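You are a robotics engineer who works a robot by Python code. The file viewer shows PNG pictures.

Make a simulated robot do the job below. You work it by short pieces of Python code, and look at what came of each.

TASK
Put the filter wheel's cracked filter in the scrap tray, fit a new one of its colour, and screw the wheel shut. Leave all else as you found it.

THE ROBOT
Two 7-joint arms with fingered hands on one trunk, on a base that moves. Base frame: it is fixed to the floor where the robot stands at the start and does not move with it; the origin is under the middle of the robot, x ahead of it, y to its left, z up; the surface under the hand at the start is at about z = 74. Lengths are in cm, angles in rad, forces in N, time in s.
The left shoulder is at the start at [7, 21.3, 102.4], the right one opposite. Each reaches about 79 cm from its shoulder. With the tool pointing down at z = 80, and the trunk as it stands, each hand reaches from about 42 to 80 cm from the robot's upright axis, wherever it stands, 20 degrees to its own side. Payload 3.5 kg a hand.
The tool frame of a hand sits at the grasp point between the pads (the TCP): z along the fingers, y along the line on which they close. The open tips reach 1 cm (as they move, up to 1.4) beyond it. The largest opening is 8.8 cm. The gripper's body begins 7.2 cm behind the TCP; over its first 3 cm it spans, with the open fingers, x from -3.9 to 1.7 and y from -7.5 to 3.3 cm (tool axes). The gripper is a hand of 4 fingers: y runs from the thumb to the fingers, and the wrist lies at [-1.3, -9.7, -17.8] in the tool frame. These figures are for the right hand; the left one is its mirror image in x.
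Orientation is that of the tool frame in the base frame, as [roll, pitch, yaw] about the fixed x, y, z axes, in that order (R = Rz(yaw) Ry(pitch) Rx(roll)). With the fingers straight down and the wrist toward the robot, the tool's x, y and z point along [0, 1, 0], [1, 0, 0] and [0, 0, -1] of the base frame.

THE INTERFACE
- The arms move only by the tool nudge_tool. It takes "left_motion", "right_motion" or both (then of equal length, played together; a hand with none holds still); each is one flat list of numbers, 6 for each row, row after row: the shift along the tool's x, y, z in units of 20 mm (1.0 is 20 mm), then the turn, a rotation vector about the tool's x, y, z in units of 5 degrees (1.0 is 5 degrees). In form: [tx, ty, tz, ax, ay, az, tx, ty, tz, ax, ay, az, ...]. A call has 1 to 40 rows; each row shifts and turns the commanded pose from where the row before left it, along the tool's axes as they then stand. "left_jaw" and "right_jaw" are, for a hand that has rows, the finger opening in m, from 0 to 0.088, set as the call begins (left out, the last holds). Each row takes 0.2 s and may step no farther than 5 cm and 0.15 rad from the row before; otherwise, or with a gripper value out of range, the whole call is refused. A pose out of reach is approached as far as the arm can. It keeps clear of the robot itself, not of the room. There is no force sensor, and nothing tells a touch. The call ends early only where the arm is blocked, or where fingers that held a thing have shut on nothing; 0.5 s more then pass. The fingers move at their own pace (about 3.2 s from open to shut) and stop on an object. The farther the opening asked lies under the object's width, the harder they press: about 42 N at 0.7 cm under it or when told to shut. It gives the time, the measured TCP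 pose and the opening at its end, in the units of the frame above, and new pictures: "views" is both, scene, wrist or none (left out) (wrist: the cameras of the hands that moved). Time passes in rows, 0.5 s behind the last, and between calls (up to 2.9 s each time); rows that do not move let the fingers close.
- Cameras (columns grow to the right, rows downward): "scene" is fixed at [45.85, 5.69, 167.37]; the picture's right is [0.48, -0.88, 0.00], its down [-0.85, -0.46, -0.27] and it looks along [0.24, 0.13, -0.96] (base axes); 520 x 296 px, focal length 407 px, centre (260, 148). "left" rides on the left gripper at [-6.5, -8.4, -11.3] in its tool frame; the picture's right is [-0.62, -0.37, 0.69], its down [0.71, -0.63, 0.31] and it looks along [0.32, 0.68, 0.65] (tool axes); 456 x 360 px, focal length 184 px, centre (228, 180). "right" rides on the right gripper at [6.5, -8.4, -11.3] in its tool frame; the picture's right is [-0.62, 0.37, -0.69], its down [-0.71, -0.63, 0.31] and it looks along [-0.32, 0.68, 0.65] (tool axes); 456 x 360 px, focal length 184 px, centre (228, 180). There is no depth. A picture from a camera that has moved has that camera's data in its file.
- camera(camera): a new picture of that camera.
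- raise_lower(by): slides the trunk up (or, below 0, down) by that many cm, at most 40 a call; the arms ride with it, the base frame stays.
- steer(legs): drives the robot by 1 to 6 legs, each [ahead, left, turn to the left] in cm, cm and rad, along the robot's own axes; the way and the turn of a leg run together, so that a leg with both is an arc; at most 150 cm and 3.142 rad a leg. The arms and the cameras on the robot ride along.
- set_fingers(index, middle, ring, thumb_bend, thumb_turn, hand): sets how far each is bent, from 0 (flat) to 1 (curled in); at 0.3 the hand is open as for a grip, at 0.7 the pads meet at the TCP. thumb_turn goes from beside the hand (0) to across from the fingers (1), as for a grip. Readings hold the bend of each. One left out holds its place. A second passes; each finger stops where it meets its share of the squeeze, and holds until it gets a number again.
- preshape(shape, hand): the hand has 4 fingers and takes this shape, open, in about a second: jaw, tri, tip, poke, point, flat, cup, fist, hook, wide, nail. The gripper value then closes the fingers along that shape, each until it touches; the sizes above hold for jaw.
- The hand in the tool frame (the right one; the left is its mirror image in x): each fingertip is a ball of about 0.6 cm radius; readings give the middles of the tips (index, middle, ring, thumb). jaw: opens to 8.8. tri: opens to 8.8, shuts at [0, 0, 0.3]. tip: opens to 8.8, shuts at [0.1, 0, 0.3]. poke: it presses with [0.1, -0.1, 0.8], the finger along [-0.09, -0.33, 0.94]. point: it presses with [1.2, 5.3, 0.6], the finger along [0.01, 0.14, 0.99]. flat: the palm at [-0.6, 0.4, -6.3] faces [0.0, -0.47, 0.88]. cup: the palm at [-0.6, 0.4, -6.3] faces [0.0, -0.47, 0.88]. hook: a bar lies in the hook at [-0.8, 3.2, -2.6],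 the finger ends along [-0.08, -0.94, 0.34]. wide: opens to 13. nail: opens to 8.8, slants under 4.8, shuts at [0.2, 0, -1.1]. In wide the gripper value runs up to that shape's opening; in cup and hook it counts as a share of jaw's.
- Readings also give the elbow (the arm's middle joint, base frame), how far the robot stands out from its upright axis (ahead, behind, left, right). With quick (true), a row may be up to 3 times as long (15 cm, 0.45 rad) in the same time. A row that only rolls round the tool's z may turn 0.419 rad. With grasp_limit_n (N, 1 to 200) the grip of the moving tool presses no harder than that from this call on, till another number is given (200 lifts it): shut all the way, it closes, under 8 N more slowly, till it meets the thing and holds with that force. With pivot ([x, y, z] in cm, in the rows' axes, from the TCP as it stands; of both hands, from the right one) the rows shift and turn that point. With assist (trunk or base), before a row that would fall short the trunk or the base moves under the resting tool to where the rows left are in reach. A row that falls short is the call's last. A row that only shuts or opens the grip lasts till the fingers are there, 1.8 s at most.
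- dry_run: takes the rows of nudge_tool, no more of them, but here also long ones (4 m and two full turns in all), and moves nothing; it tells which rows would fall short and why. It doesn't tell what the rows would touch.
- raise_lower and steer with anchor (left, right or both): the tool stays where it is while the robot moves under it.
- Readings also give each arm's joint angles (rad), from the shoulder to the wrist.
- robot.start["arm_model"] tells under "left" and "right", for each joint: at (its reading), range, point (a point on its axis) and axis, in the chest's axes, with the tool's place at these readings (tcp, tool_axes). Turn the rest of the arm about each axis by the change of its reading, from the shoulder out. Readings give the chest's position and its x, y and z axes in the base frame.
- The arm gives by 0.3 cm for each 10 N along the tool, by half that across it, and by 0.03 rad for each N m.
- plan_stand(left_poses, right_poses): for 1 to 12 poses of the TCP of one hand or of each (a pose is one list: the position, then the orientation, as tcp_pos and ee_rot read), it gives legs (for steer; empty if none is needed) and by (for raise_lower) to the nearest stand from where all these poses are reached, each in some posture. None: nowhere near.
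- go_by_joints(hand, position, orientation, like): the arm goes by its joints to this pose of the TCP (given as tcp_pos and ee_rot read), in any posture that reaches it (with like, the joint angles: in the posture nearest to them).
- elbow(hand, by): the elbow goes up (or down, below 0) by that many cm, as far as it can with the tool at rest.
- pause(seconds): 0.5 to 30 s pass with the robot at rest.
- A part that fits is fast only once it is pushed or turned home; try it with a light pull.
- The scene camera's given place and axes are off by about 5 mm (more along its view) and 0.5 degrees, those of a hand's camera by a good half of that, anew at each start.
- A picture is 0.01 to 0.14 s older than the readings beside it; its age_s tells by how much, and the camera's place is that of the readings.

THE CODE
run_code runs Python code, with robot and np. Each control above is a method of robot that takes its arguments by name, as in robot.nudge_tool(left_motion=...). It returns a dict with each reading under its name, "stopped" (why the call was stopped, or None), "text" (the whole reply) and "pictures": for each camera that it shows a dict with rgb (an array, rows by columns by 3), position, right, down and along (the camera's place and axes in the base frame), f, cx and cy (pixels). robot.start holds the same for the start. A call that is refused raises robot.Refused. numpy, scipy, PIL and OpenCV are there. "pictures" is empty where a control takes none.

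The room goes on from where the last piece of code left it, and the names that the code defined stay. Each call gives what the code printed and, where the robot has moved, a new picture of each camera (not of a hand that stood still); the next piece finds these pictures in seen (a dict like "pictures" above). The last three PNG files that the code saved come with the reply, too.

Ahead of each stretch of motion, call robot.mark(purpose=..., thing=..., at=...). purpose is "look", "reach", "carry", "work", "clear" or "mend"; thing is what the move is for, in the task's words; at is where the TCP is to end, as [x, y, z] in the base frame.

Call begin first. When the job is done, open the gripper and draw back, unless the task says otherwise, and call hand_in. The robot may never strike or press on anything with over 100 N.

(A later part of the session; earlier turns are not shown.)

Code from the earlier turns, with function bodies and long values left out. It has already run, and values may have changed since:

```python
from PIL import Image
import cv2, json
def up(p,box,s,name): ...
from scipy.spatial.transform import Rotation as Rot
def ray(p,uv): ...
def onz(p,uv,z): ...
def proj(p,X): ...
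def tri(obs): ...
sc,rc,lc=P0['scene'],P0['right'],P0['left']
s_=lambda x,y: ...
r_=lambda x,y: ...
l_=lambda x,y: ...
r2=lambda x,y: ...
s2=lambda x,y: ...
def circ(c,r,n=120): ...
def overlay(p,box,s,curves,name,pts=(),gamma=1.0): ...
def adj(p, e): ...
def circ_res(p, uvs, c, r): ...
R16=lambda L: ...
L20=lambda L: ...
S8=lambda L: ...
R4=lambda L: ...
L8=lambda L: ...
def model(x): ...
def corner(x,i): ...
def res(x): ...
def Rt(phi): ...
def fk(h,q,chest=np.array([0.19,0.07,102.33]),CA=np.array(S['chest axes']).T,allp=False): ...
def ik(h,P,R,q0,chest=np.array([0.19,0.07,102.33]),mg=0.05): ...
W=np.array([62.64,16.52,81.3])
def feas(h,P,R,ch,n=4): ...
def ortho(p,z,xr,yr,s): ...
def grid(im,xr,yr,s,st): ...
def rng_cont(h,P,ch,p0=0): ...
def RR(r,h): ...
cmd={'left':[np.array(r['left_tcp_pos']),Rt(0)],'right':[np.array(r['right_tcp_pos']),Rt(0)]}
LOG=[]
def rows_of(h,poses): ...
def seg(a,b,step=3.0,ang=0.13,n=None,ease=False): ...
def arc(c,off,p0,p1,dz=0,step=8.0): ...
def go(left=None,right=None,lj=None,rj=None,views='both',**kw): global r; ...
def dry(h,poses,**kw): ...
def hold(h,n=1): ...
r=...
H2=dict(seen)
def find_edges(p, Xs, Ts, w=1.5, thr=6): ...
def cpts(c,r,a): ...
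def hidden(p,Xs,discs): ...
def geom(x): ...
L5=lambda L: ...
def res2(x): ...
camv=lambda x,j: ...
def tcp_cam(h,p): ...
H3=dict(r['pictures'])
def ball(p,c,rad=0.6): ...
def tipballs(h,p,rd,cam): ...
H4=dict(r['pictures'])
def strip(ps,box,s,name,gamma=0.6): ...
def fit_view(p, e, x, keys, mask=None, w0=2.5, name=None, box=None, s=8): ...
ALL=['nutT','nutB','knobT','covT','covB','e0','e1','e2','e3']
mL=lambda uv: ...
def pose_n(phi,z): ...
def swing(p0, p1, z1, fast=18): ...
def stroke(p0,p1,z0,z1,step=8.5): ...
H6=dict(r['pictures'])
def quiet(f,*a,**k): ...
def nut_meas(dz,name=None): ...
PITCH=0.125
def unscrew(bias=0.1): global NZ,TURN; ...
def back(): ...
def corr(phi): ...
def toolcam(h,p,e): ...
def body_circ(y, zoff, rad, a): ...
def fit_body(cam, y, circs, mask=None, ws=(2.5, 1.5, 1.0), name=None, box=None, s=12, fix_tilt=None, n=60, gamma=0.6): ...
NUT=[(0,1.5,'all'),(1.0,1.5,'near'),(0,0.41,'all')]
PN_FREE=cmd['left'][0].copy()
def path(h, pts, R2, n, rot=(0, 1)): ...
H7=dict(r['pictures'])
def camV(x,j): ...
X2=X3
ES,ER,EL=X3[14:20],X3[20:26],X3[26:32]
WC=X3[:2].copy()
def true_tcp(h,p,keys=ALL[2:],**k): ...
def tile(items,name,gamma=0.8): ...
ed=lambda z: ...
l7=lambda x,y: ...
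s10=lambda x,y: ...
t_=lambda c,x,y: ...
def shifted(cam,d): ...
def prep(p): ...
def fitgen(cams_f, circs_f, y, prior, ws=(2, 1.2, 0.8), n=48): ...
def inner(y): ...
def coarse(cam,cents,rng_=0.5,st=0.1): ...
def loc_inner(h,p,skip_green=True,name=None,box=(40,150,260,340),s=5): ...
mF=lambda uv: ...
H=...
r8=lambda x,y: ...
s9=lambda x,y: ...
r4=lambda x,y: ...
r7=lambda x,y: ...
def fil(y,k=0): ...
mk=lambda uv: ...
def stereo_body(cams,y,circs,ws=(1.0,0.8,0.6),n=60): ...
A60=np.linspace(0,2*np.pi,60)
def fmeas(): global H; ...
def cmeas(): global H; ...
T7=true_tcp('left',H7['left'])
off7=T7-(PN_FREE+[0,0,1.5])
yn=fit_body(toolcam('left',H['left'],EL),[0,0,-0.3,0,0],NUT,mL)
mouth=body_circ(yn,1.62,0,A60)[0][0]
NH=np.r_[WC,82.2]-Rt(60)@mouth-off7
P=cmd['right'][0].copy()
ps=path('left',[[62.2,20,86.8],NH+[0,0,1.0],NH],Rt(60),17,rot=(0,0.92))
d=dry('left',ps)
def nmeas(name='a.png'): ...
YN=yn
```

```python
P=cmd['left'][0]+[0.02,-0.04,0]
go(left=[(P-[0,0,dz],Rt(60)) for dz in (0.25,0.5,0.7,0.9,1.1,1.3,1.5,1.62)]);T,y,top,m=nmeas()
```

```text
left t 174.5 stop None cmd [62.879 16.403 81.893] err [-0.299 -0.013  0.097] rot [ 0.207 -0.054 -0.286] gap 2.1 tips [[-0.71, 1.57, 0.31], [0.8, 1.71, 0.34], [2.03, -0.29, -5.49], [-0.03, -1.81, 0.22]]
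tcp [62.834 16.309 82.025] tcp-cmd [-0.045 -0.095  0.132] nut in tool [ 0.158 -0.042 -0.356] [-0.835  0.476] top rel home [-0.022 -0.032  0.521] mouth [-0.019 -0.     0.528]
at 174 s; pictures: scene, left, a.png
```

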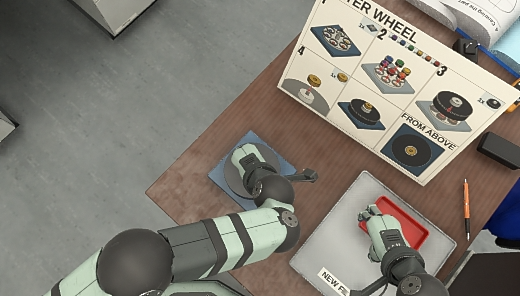

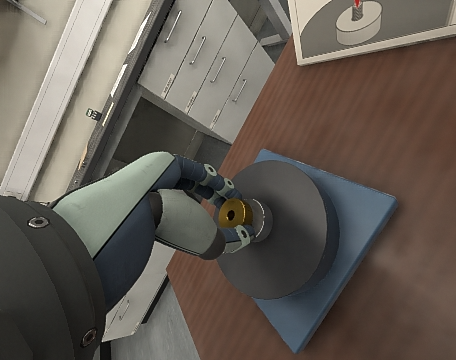

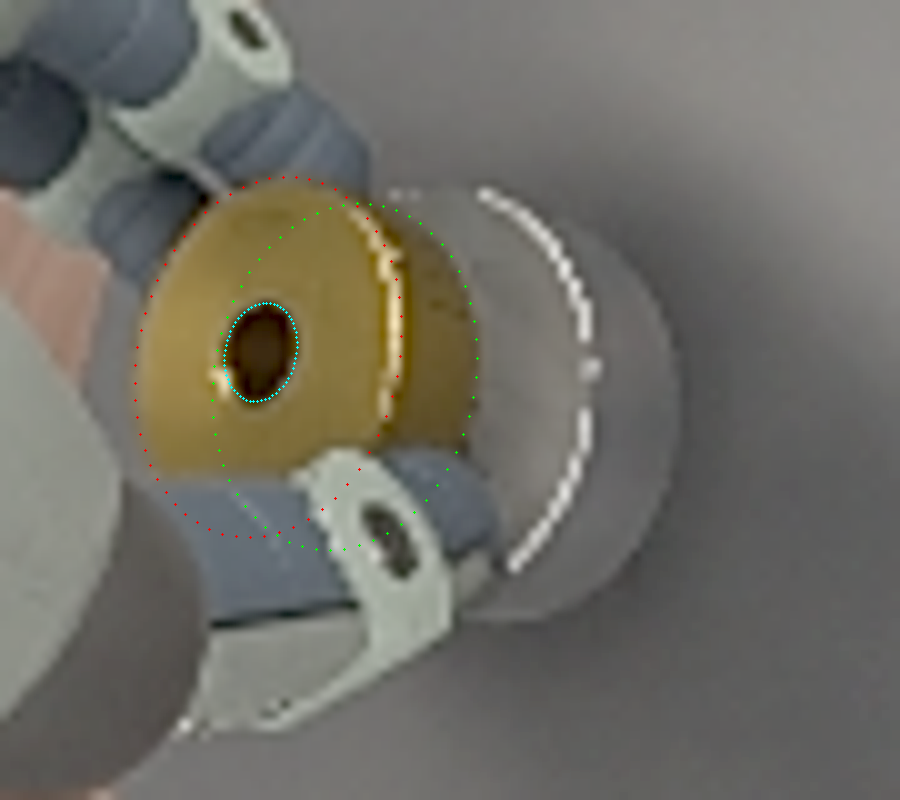

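```python
offs={-140:[],60:[]}
for rd,cm in LOG:
    if 'left' in rd['pictures'] and 22<rd['t']<90:
        ph=-140 if np.allclose(cm['left'][1],Rt(-140)) else 60
        offs[ph].append(true_tcp('left',rd['pictures']['left'])-cm['left'][0])
for k in offs:print(k,np.mean(offs[k],0),np.std(offs[k],0))
oA=np.mean(offs[-140],0)*[1,1,0];oB=np.array([-0.03,-0.11,0]);NOFF=np.array([0.15,-0.03,0])
def pose_n(phi,z):
    t=(phi+140)/200;return (np.r_[WC,z]-Rt(phi)@NOFF-(oA*(1-t)+oB*t),Rt(phi))
print(pose_n(60,81.9)[0],cmd['left'][0],pose_n(-140,81.9)[0])
ps=stroke(60,-140,81.8,81.7)
robot.mark(purpose='work',thing="filter wheel's nut",at=ps[-1][0].tolist())
go(left=[pose_n(60,81.8)]+ps);T,y,top,m=nmeas();TURN=-200;nut_meas(0.45,'b.png')
```

```text
-140 [-0.053 -0.002  0.073] [0.085 0.03  0.053]
60 [ 0.201 -0.137 -0.003] [0.058 0.031 0.051]
[62.873 16.444 81.9  ] [62.879 16.403 81.893] [62.632 16.48  81.9  ]
left t 179.9 stop None cmd [62.632 16.48  81.7  ] err [-0.282 -0.03   0.32 ] rot [-0.301  0.092 -0.191] gap 2.11 tips [[-0.76, 1.49, 0.3], [0.81, 1.58, 0.36], [2.03, -0.29, -5.49], [0.0, -1.88, 0.24]]
tcp [62.498 16.472 81.938] tcp-cmd [-0.134 -0.008  0.238] nut in tool [ 0.068 -0.182 -0.528] [0.584 1.5  ] top rel home [-0.017  0.154  0.606] mouth [0.022 0.131 0.613]
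  turn -200 t 179.9 tcp [62.65  16.489 81.802] gap 2.11 fit [ 0.135  0.026 -0.129  0.002  0.45 ] tipz [0.3, 0.36, 0.24]
at 180 s; pictures: scene, left, a.png, b.png
```

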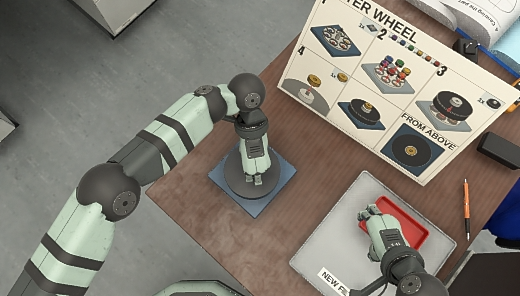

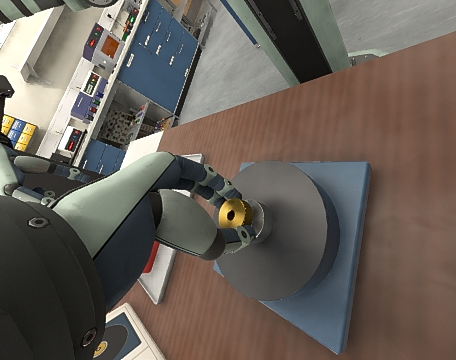

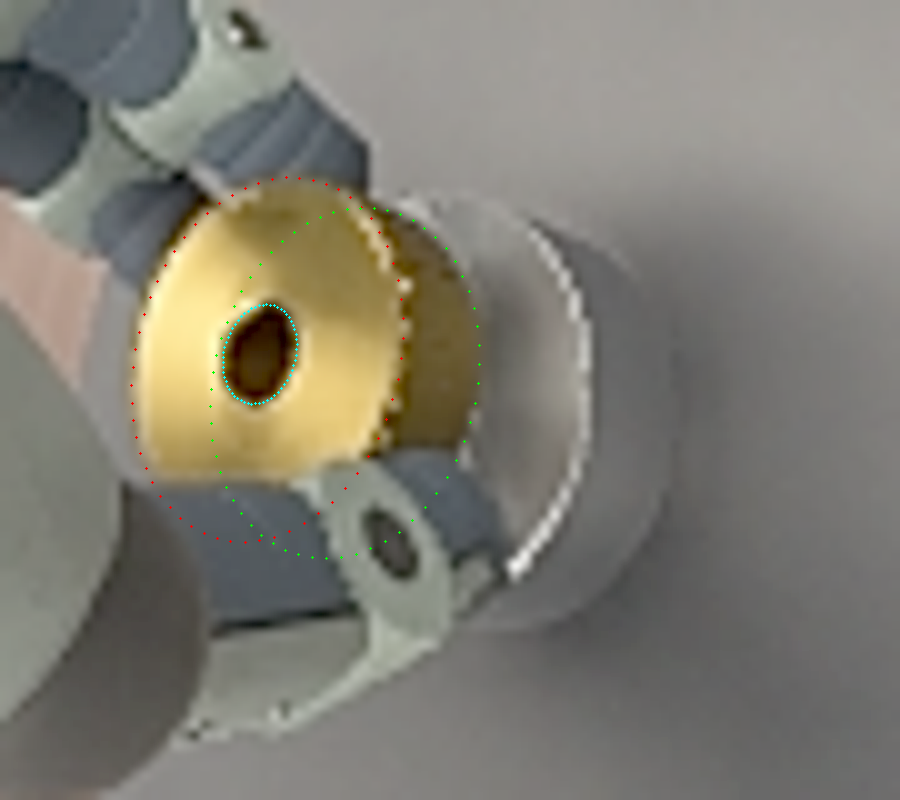

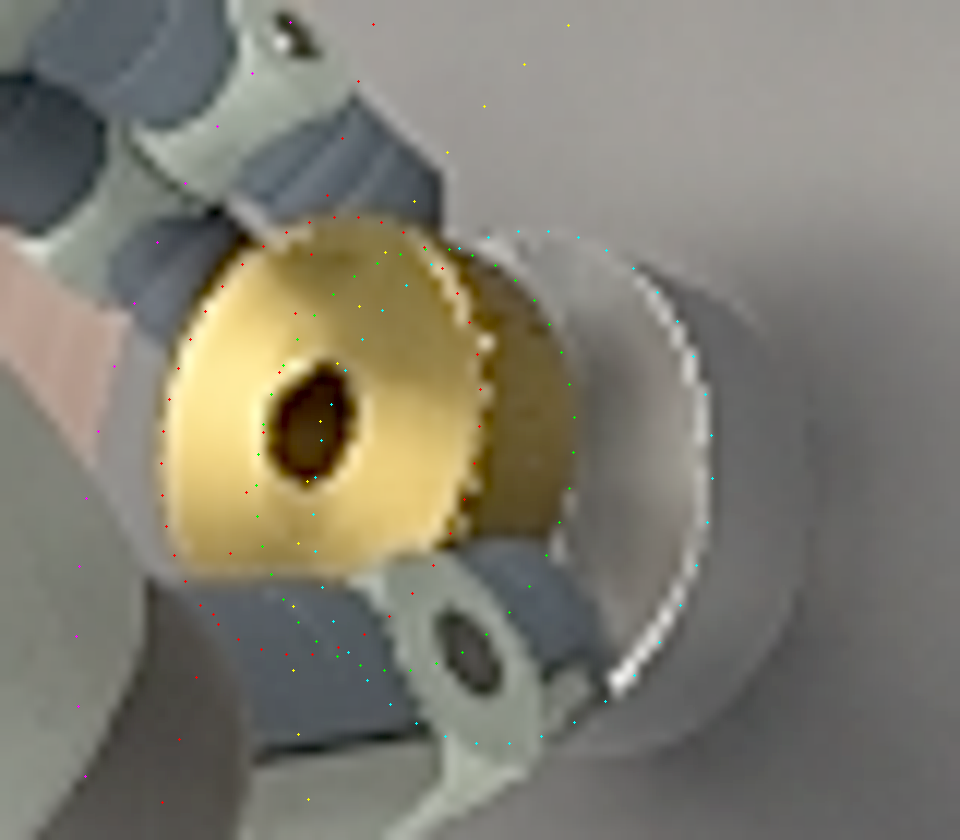

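```python
oA=np.array([-0.08,0,0]);oB=np.array([0.1,-0.12,0]);NOFF=np.array([0.08,0.0,0]);NZ=0.45;Z0=81.47
def back2():
    ps=swing(-140,60,Z0+NZ)
    robot.mark(purpose='reach',thing="filter wheel's nut",at=ps[-1][0].tolist())
    quiet(go,left=hold('left')+ps,lj=4.3,views='wrist')
    y=nut_meas(NZ,'b.png');print('   true',tcp_cam('left',r['pictures']['left'])[0]-y[:3]-np.r_[WC,0]);return y
def screw(p1=-140,bias=0.08,F=15,p0=60):
    global TURN,NZ
    z0=cmd['left'][0][2];d=p0-p1;ps=stroke(p0,p1,z0,z0-PITCH*d/360-bias)
    robot.mark(purpose='work',thing="filter wheel's nut",at=ps[-1][0].tolist())
    quiet(go,left=(hold('left') if p0==60 else [])+ps,lj=1.4,grasp_limit_n=F,views='wrist');TURN-=d;NZ-=PITCH*d/360
    return nut_meas(NZ,'a.png')
back2();screw();back2()
```

```text
turn -200 t 184.4 tcp [62.486 16.27  81.919] gap 4.33 fit [-0.018 -0.107 -0.036  0.003  0.411] tipz [0.31, 0.29, 0.28]
   true [-0.195 -0.006 81.955]
  turn -400 t 190.7 tcp [62.737 16.338 82.041] gap 2.2 fit [ 0.004  0.092  0.148 -0.007  0.342] tipz [0.27, 0.29, 0.14]
  turn -400 t 195.3 tcp [62.634 16.325 81.929] gap 4.32 fit [0.083 0.02  0.073 0.004 0.349] tipz [0.31, 0.31, 0.18]
   true [-0.147 -0.077 81.855]
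at 195 s; pictures: scene, left, a.png, b.png
```

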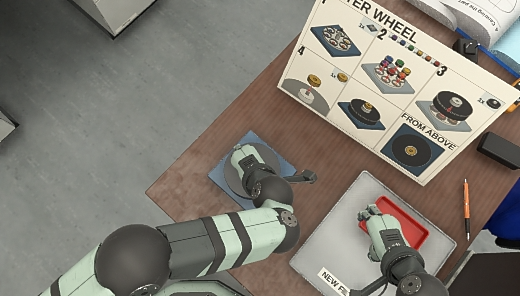

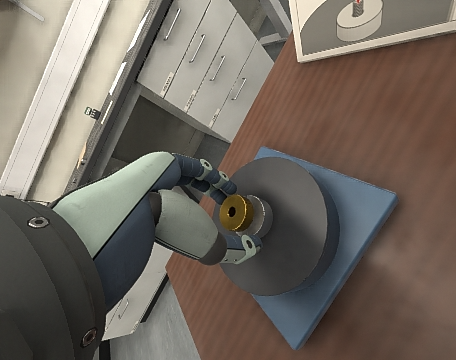

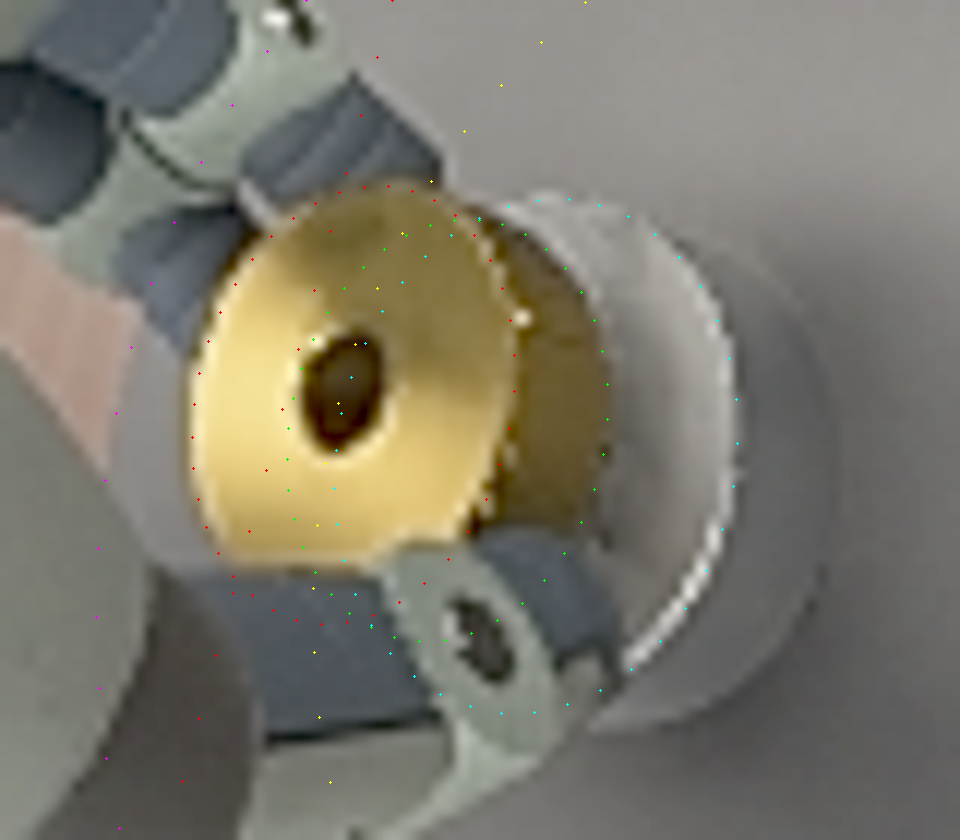

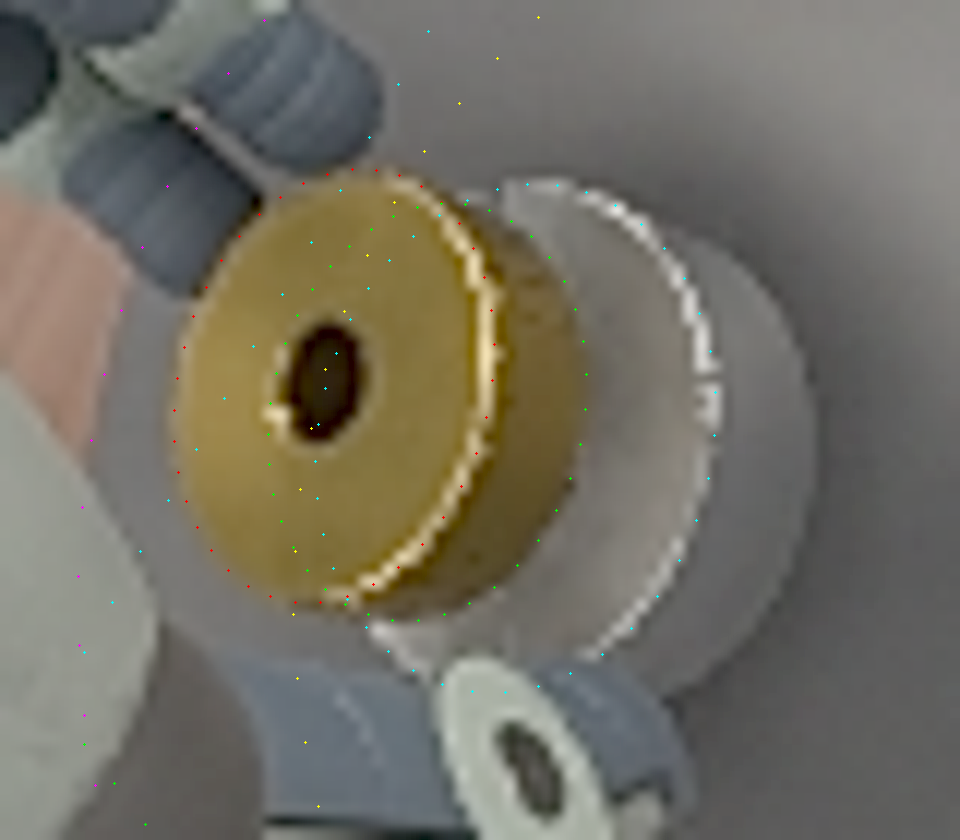

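```python
oB=np.array([-0.08,-0.13,0]);NZ=0.348
for k in range(4):
    y=screw()
    if abs(y[4]-NZ)>0.05 or abs(y[3])>0.04:print('differs',NZ);break
    y=back2();print('pred',NZ)
for nm,HH in (('orig',H3),('orig',H2)):print(nm,fit_view(HH['left'],EL,X2,ALL,mL))
```

```text
turn -600 t 201.4 tcp [62.713 16.417 81.69 ] gap 2.23 fit [ 0.022 -0.035 -0.048 -0.006  0.279] tipz [0.32, 0.3, 0.19]
  turn -600 t 206.5 tcp [62.792 16.593 81.794] gap 4.33 fit [-0.019  0.092  0.085  0.003  0.286] tipz [0.31, 0.32, 0.13]
   true [ 0.113  0.118 81.709]
pred 0.27855555555555556
  turn -800 t 212.7 tcp [62.593 16.549 81.544] gap 2.19 fit [-0.051  0.07  -0.05  -0.008  0.231] tipz [0.3, 0.38, 0.21]
  turn -800 t 217.1 tcp [62.763 16.485 81.524] gap 4.3 fit [-0.02  -0.034  0.007  0.003  0.226] tipz [0.36, 0.31, 0.19]
   true [ 0.085  0.137 81.517]
pred 0.2091111111111111
  turn -1000 t 223.3 tcp [62.765 16.328 81.295] gap 2.13 fit [ 0.026 -0.166 -0.044 -0.005  0.103] tipz [0.28, 0.36, 0.24]
  turn -1000 t 227.7 tcp [62.885 16.672 81.268] gap 4.38 fit [ 0.008  0.03  -0.091  0.002  0.164] tipz [0.33, 0.3, 0.21]
   true [ 0.179  0.259 81.359]
pred 0.13966666666666666
  turn -1200 t 234.1 tcp [62.697 16.475 81.348] gap 2.13 fit [0.095 0.013 0.048 0.004 0.132] tipz [0.46, 0.27, 0.25]
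differs 0.07022222222222221
orig [-0.055 -0.078  0.009 -0.002 -0.004]
orig [ 0.003 -0.044  0.093  0.007 -0.028]
at 234 s; pictures: scene, left, b.png, a.png
```

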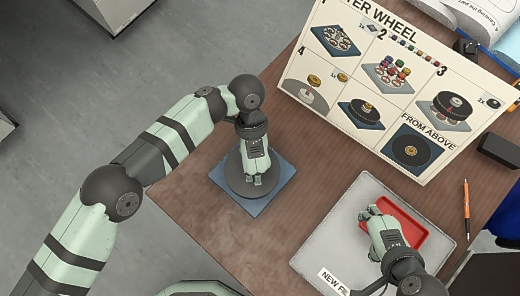

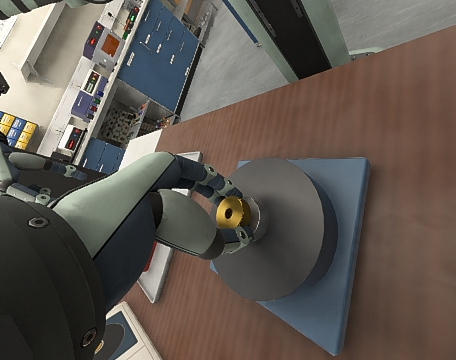

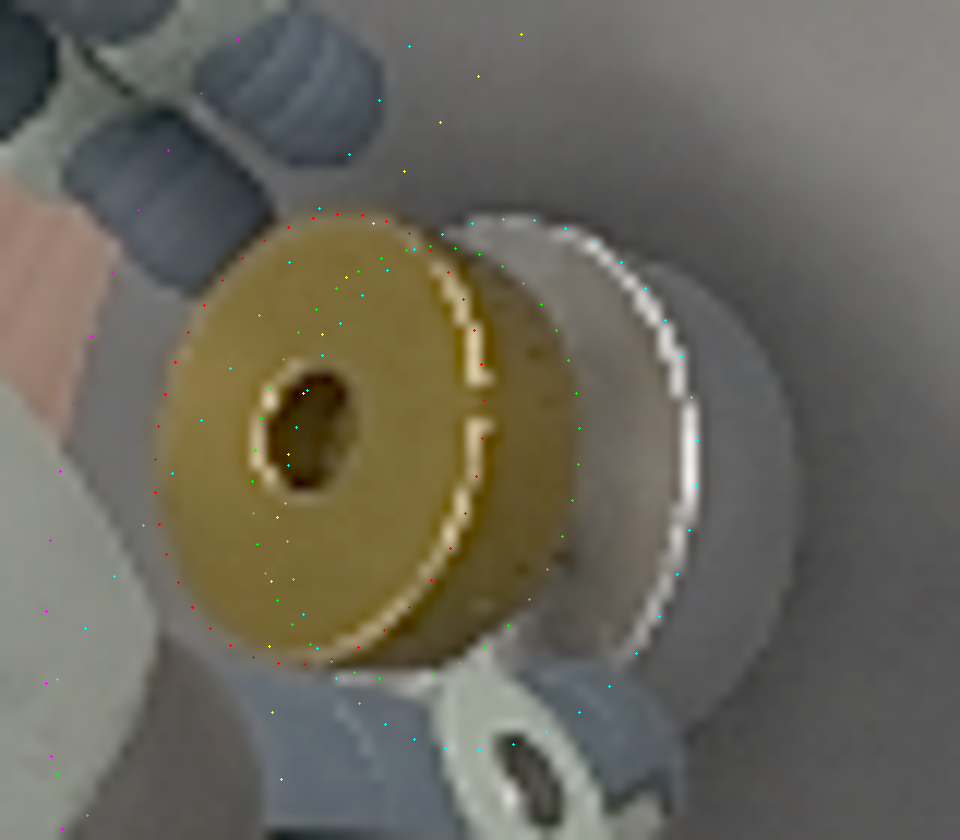

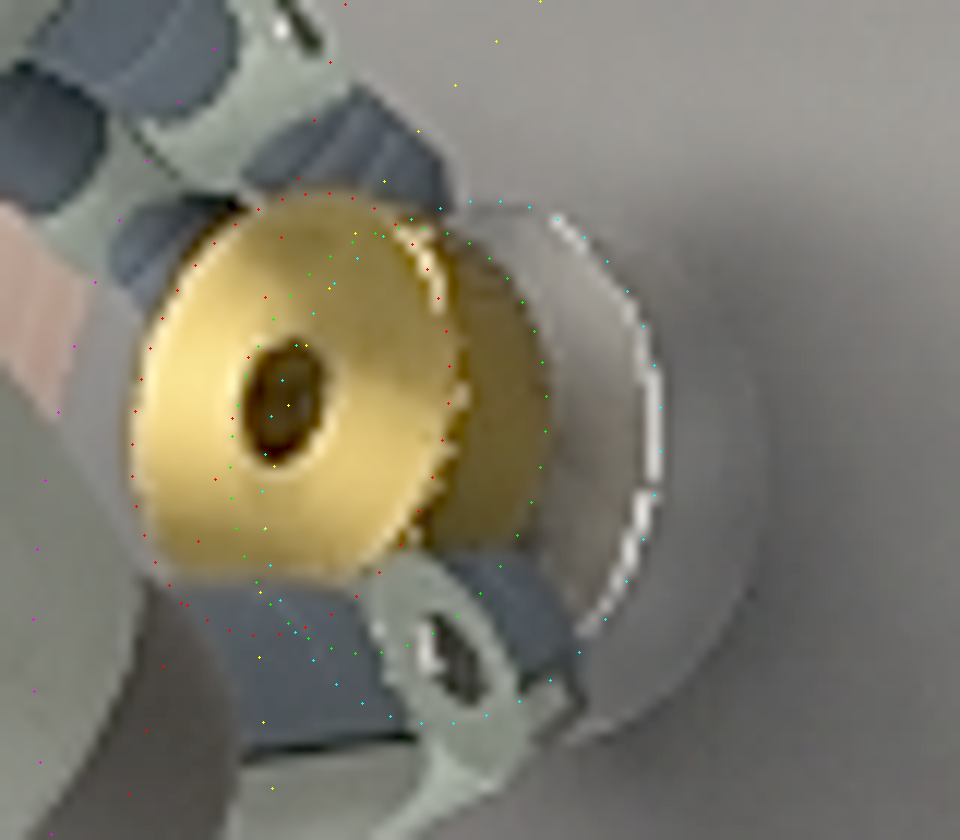

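```python
for rd,cm in LOG[-12:]:print(rd['t'],np.array(rd['left_tcp_pos'])-cm['left'][0],np.degrees(Rot.from_matrix(RR(rd,'left')@cm['left'][1].T).as_rotvec()),rd['chest position'],rd['left_joint angles'])
cmd['left'][0]=cmd['left'][0]+[0.05,0.15,-0.3];NZ=0.1;Z0=81.5
y=back2()
```

```text
174.5 [-0.299 -0.013  0.097] [ 0.207 -0.054 -0.286] [7.41, 8.46, 102.33] [2.169, -0.346, 0.564, 1.309, 1.141, -0.492, 0.874]
179.9 [-0.282 -0.03   0.32 ] [-0.301  0.092 -0.191] [7.39, 8.58, 102.37] [1.78, 0.065, 0.499, 0.653, -0.499, -1.62, -1.775]
184.4 [-0.427 -0.043  0.07 ] [-0.243 -0.124  0.057] [7.29, 8.56, 102.38] [2.159, -0.316, 0.614, 1.316, 1.192, -0.454, 0.862]
190.7 [-0.147 -0.164  0.129] [-0.477 -0.055 -0.364] [7.52, 8.46, 102.38] [1.766, 0.061, 0.508, 0.628, -0.513, -1.628, -1.768]
195.3 [-0.137 -0.043  0.019] [-0.129  0.074 -0.172] [7.4, 8.58, 102.36] [2.161, -0.323, 0.6, 1.316, 1.176, -0.464, 0.866]
201.4 [-0.187 -0.044  0.069] [-0.242  0.29  -0.306] [7.41, 8.49, 102.34] [1.756, 0.061, 0.513, 0.613, -0.518, -1.644, -1.756]
206.5 [-0.217  0.087  0.051] [-0.278  0.16   0.   ] [7.24, 8.56, 102.29] [2.159, -0.33, 0.572, 1.312, 1.147, -0.478, 0.873]
212.7 [-0.167  0.076 -0.029] [-0.068  0.437  0.096] [7.3, 8.56, 102.21] [1.742, 0.059, 0.518, 0.592, -0.529, -1.653, -1.742]
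217.1 [-0.187  0.197 -0.159] [-0.264 -0.046  0.229] [7.36, 8.56, 102.42] [2.159, -0.333, 0.569, 1.318, 1.141, -0.476, 0.887]
223.3 [-0.027  0.056 -0.15 ] [-0.367  0.26  -0.02 ] [7.33, 8.42, 102.4] [1.745, 0.061, 0.51, 0.607, -0.503, -1.637, -1.78]
227.7 [-0.077  0.227 -0.21 ] [-0.121  0.202  0.001] [7.44, 8.4, 102.29] [2.138, -0.318, 0.593, 1.299, 1.176, -0.456, 0.859]
234.1 [-0.127 -0.024 -0.17 ] [-0.411  0.223 -0.02 ] [7.33, 8.37, 102.28] [1.749, 0.066, 0.508, 0.614, -0.518, -1.632, -1.763]
  turn -1200 t 238.5 tcp [62.836 16.552 81.609] gap 4.4 fit [0.084 0.021 0.075 0.004 0.066] tipz [0.34, 0.25, 0.22]
   true [ 0.054  0.149 81.534]
at 239 s; pictures: scene, left, b.png
```

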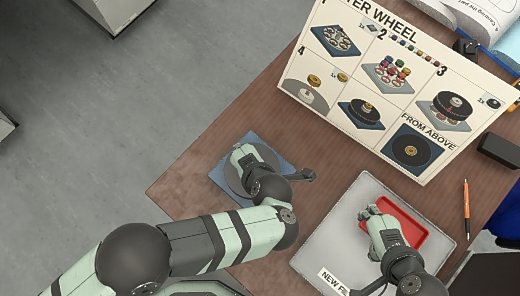

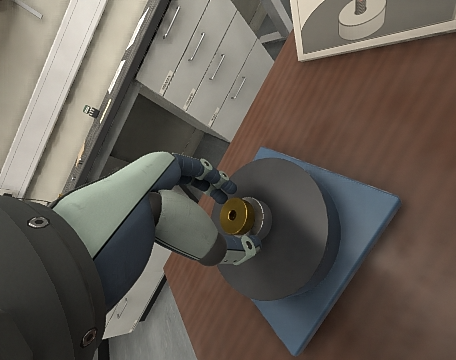

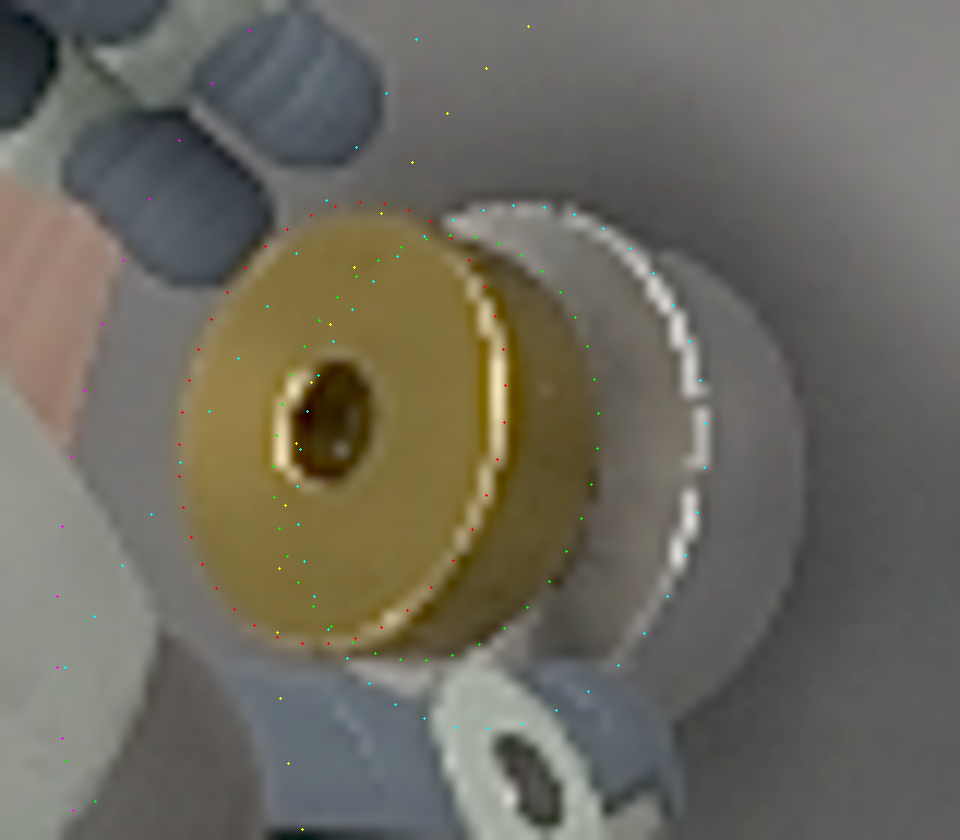

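```python
cmd['left'][0]=cmd['left'][0]+[0.0,0.08,0];NZ=0.08
y=screw(bias=0.02)
print(r['left_fingertips'],np.degrees(Rot.from_matrix(RR(r,'left')@cmd['left'][1].T).as_rotvec()),tcp_cam('left',r['pictures']['left'])[0]-y[:3]-np.r_[WC,0])
strip([H3['left'],H6['left'],r['pictures']['left']],(212,185,272,250),8,'b.png')
```

```text
turn -1400 t 244.7 tcp [62.872 16.499 81.461] gap 2.42 fit [ 0.165 -0.03  -0.041 -0.011  0.041] tipz [0.26, 0.32, 0.18]
[[-0.8, 1.74, 0.26], [0.76, 1.83, 0.32], [2.18, -0.24, -5.53], [0.14, -1.75, 0.18]] [-0.112  0.4    0.211] [ 0.01   0.147 81.502]
at 245 s; pictures: scene, left, a.png, b.png
```

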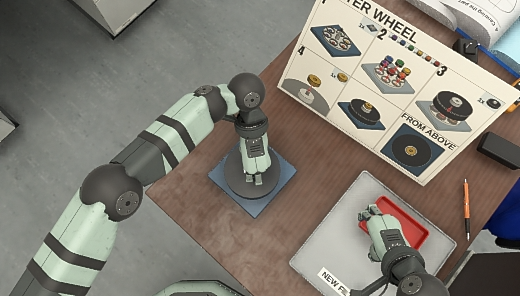

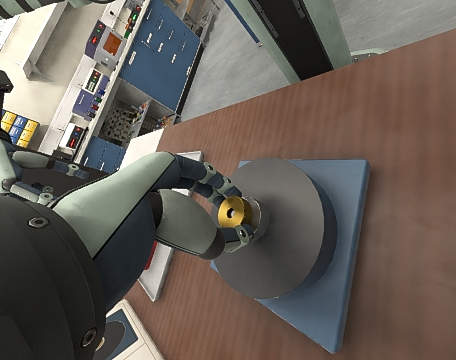

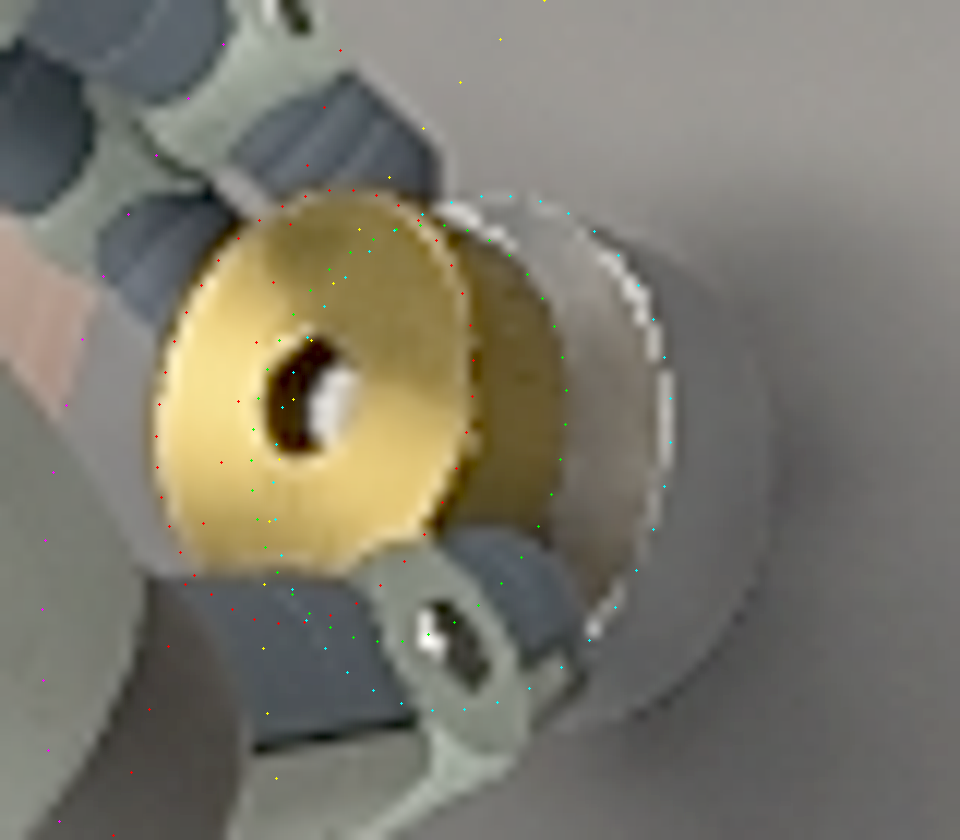

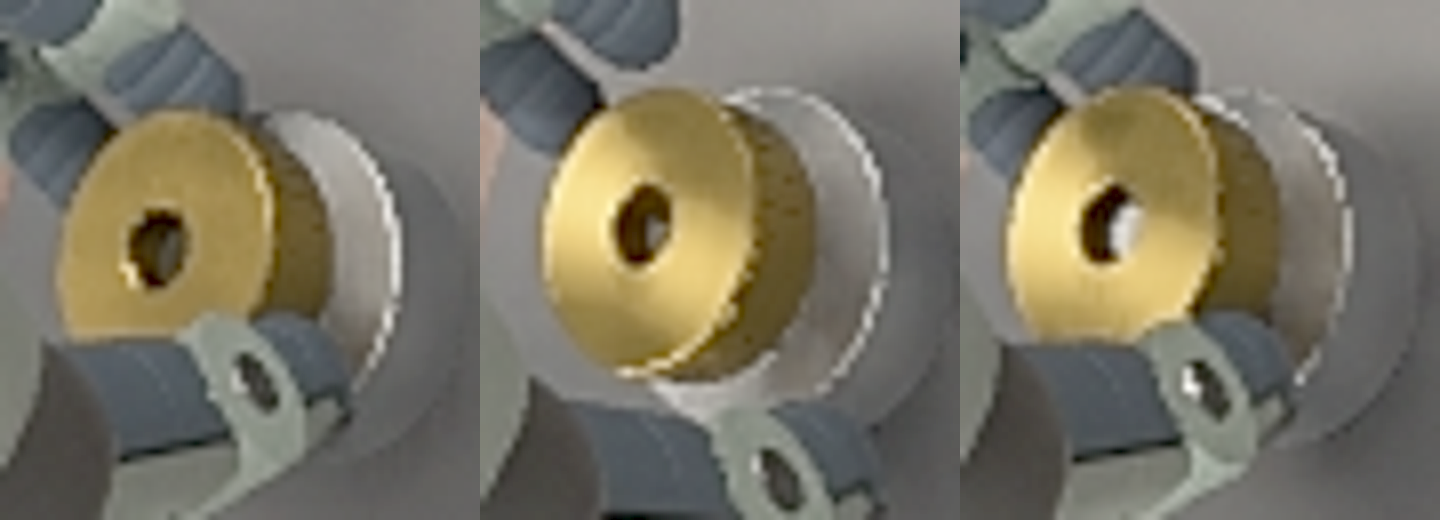

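```python
def base_yaw():
    o=[]
    for c,e in (('scene',ES),('right',ER)):
        p=robot.camera(camera=c)['pictures'][c];o.append(np.degrees(fit_view(p,e,X2,ALL[3:],None,w0=3)[3]))
    return np.array(o)
print('yaw',base_yaw(),'start',np.degrees(fit_view(sc,ES,X2,ALL[3:],None,w0=3)[3]))
cmd['left'][0]=cmd['left'][0]+[0.0,0.08,0];NZ=0.02
ps=swing(-140,0,81.6)
robot.mark(purpose='reach',thing="filter wheel's nut",at=ps[-1][0].tolist())
go(left=hold('left')+ps,lj=4.3,views='wrist');y=nut_meas(NZ,'b.png');print(tcp_cam('left',r['pictures']['left'])[0]-y[:3]-np.r_[WC,0])
ps=stroke(0,-50,81.6,81.58,step=6)
robot.mark(purpose='work',thing="filter wheel's nut",at=ps[-1][0].tolist())
go(left=hold('left')+ps,lj=1.4,grasp_limit_n=25);TURN-=50;y=nut_meas(0,'a.png');print('yaw',base_yaw())
```

```text
yaw [-0.269 -0.189] start -0.40259220333349294
left t 248.6 stop None cmd [62.778 16.394 81.6  ] err [-0.188  0.106  0.22 ] rot [-0.057  0.091  0.012] gap 4.33 tips [[-0.76, 2.72, 0.28], [0.69, 2.81, 0.3], [2.1, -0.56, -4.7], [-0.02, -2.73, 0.19]]
  turn -1400 t 248.6 tcp [62.591 16.487 81.695] gap 4.33 fit [-0.054  0.002  0.022 -0.    -0.046] tipz [0.28, 0.3, 0.19]
[-0.053  0.103 81.673]
left t 251.7 stop None cmd [62.717 16.39  81.58 ] err [-0.177  0.31   0.09 ] rot [-0.026 -0.022 -0.237] gap 2.44 tips [[-0.73, 1.81, 0.22], [0.7, 1.77, 0.25], [2.23, -0.46, -5.49], [-0.05, -1.67, 0.21]]
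  turn -1450 t 251.7 tcp [62.693 16.563 81.587] gap 2.44 fit [ 0.008  0.001 -0.016 -0.005 -0.059] tipz [0.22, 0.25, 0.21]
yaw [-0.473  0.404]
at 252 s; pictures: scene, left, b.png, a.png
```

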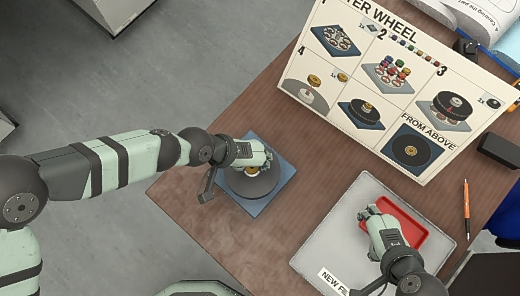

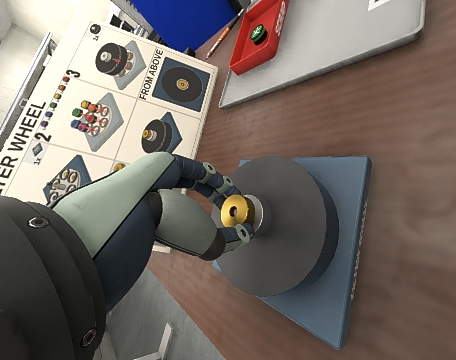

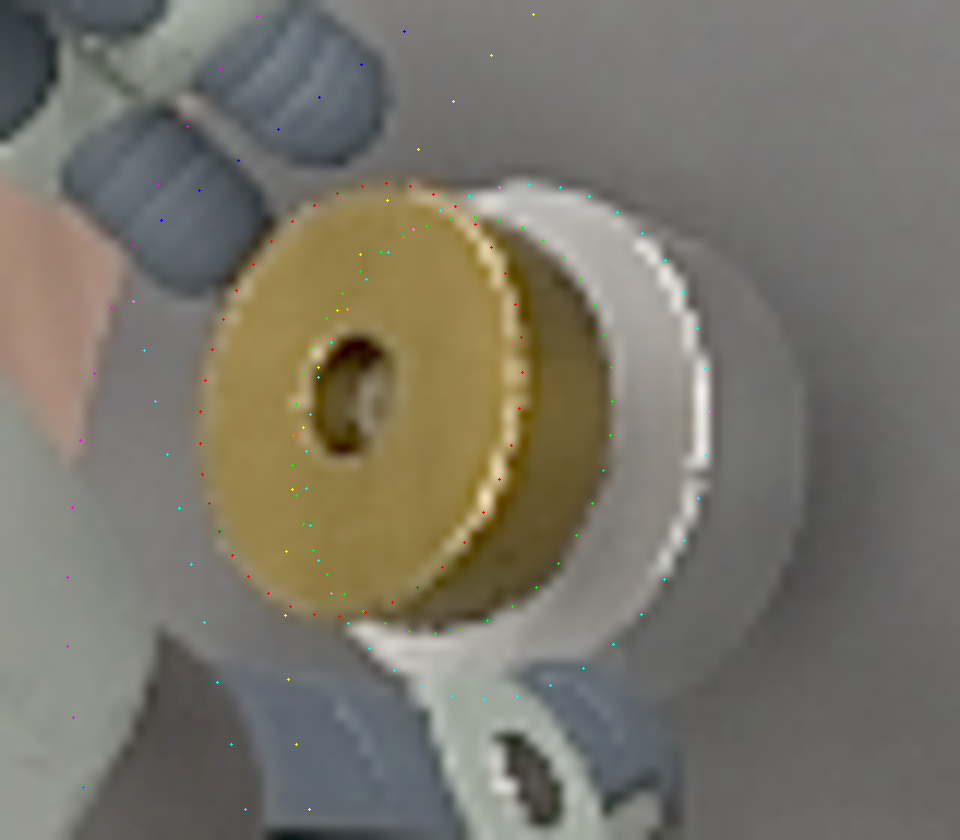

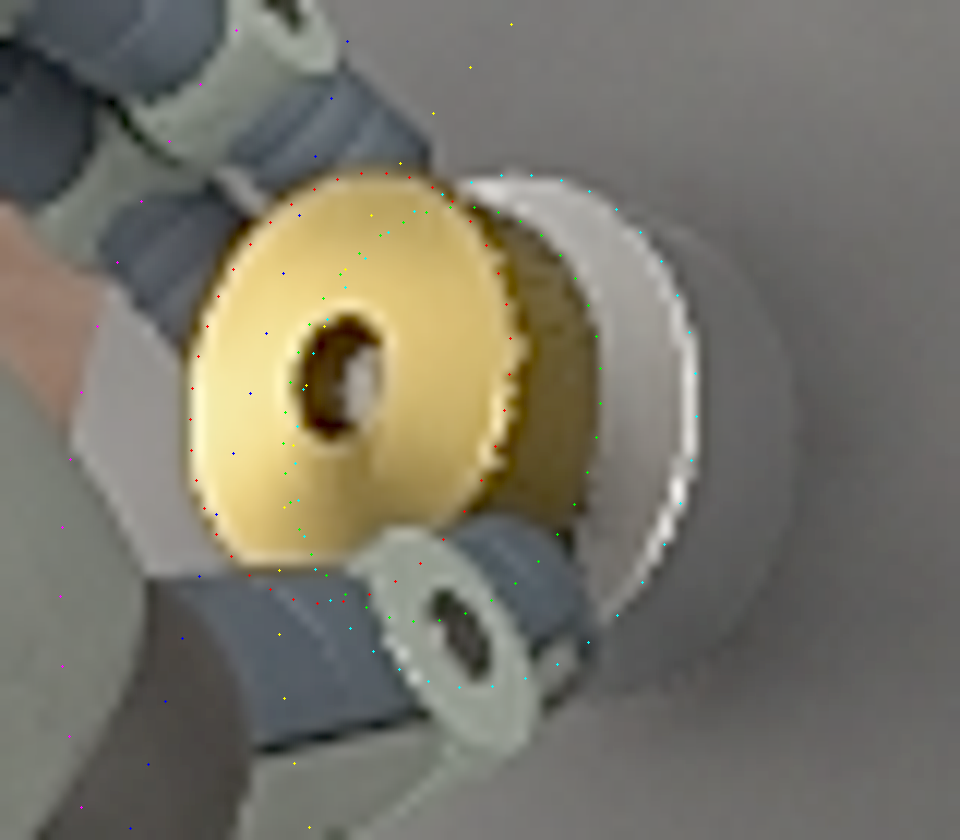

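```python
TP=[r['pictures']['left']];ph=-50
while ph>-135:
    go(left=stroke(ph,ph-30,81.58,81.58,step=6));ph-=30;TURN-=30;y=nut_meas(0,'a.png');by=base_yaw();print('yaw',by);TP.append(r['pictures']['left'])
    tp=np.array(r['left_fingertips']);tw=(tp[0,0]+tp[1,0])/2-tp[3,0];print('twist',tw)
    if abs(by[0]+0.4)>1.2 or abs(tw)>0.35:break
strip(TP,(205,175,275,255),6,'b.png')
```

```text
left t 253.2 stop None cmd [62.699 16.408 81.58 ] err [-0.109  0.282  0.1  ] rot [-0.156  0.031 -0.088] gap 2.3 tips [[-0.8, 1.79, 0.3], [0.7, 1.77, 0.25], [2.23, -0.46, -5.49], [0.13, -1.54, 0.1]]
  turn -1480 t 253.2 tcp [62.884 16.544 81.63 ] gap 2.3 fit [ 0.132  0.016  0.053 -0.002 -0.059] tipz [0.3, 0.25, 0.1]
yaw [-0.353 -0.146]
twist -0.18000000000000005
left t 254.7 stop None cmd [62.703 16.43  81.58 ] err [0.017 0.11  0.12 ] rot [-0.179 -0.057  0.176] gap 2.26 tips [[-0.8, 1.79, 0.3], [0.85, 1.68, 0.2], [2.23, -0.46, -5.49], [-0.22, -1.57, 0.17]]
  turn -1510 t 254.7 tcp [62.987 16.513 81.546] gap 2.26 fit [ 0.166  0.    -0.08   0.004 -0.027] tipz [0.3, 0.2, 0.17]
yaw [-0.273 -0.103]
twist 0.24499999999999997
left t 256.1 stop None cmd [62.727 16.444 81.58 ] err [-0.217  0.186  0.01 ] rot [0.122 0.299 0.611] gap 2.23 tips [[-0.81, 1.64, 0.29], [0.74, 1.85, 0.35], [2.23, -0.46, -5.49], [-0.16, -1.57, 0.13]]
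  turn -1540 t 256.1 tcp [62.517 16.671 81.579] gap 2.23 fit [-0.162  0.145 -0.065 -0.005  0.014] tipz [0.29, 0.35, 0.13]
yaw [-0.261 -0.204]
twist 0.12499999999999997
at 256 s; pictures: scene, left, a.png, b.png
```

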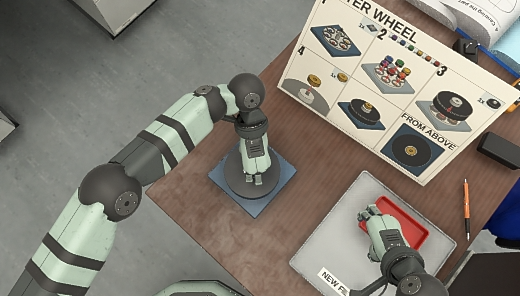

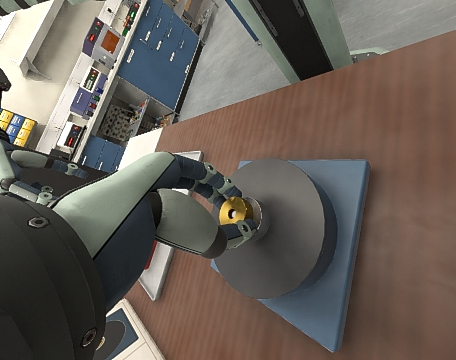

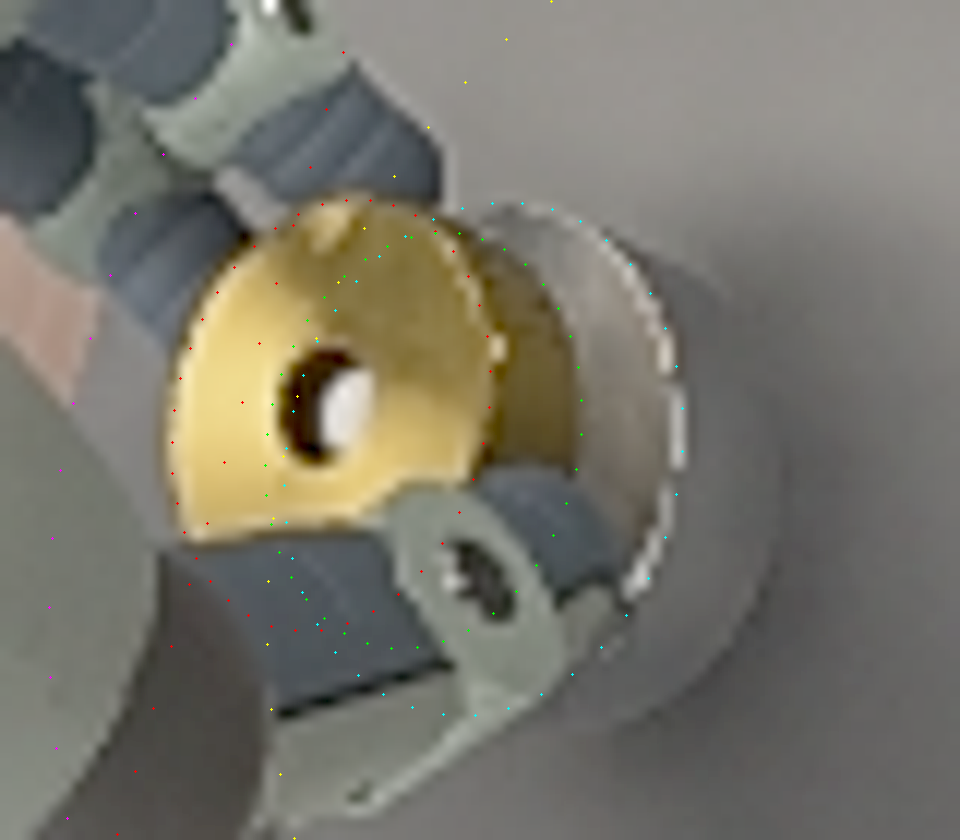

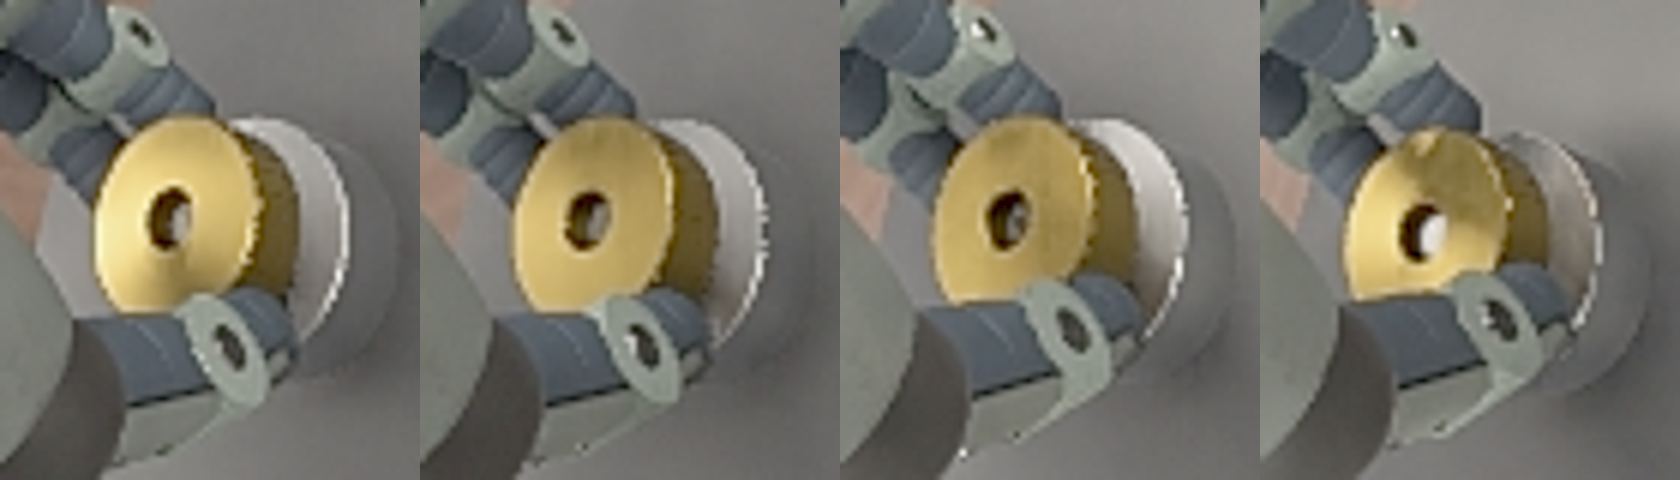

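```python
def bore(p):
    tc=toolcam('left',prep(p),EL)
    y=fit_body(tc,[0.05,0,-0.3,0,0],NUT[:2],mL,fix_tilt=np.array([.01,.01,1,50,50]))
    # rectify nut-top plane, u axis away from camera
    d=(y[:3]-tc['position']);d[2]=0;d/=np.linalg.norm(d);e=np.array([-d[1],d[0],0]);g=np.linspace(-1.7,1.7,272)
    U,Vv=np.meshgrid(g,g);Pw=y[:3]+U[...,None]*d+Vv[...,None]*e;uv=proj(tc,Pw)-.5
    return cv2.remap(p['rgb'],uv[...,0].astype('f4'),uv[...,1].astype('f4'),cv2.INTER_CUBIC)
p1400=[l[0]['pictures']['left'] for l in LOG if abs(l[0]['t']-244.7)<.06][0]
top=np.hstack([bore(p) for p in (H3['left'],H4['left'],H6['left'],p1400)]);bot=np.hstack([bore(p) for p in TP])
Image.fromarray((255*(np.vstack([top,bot])/255.)**0.6).astype('u1')).resize((1632,816),Image.BICUBIC).save('a.png')
```

```text
at 256 s; pictures: a.png
```

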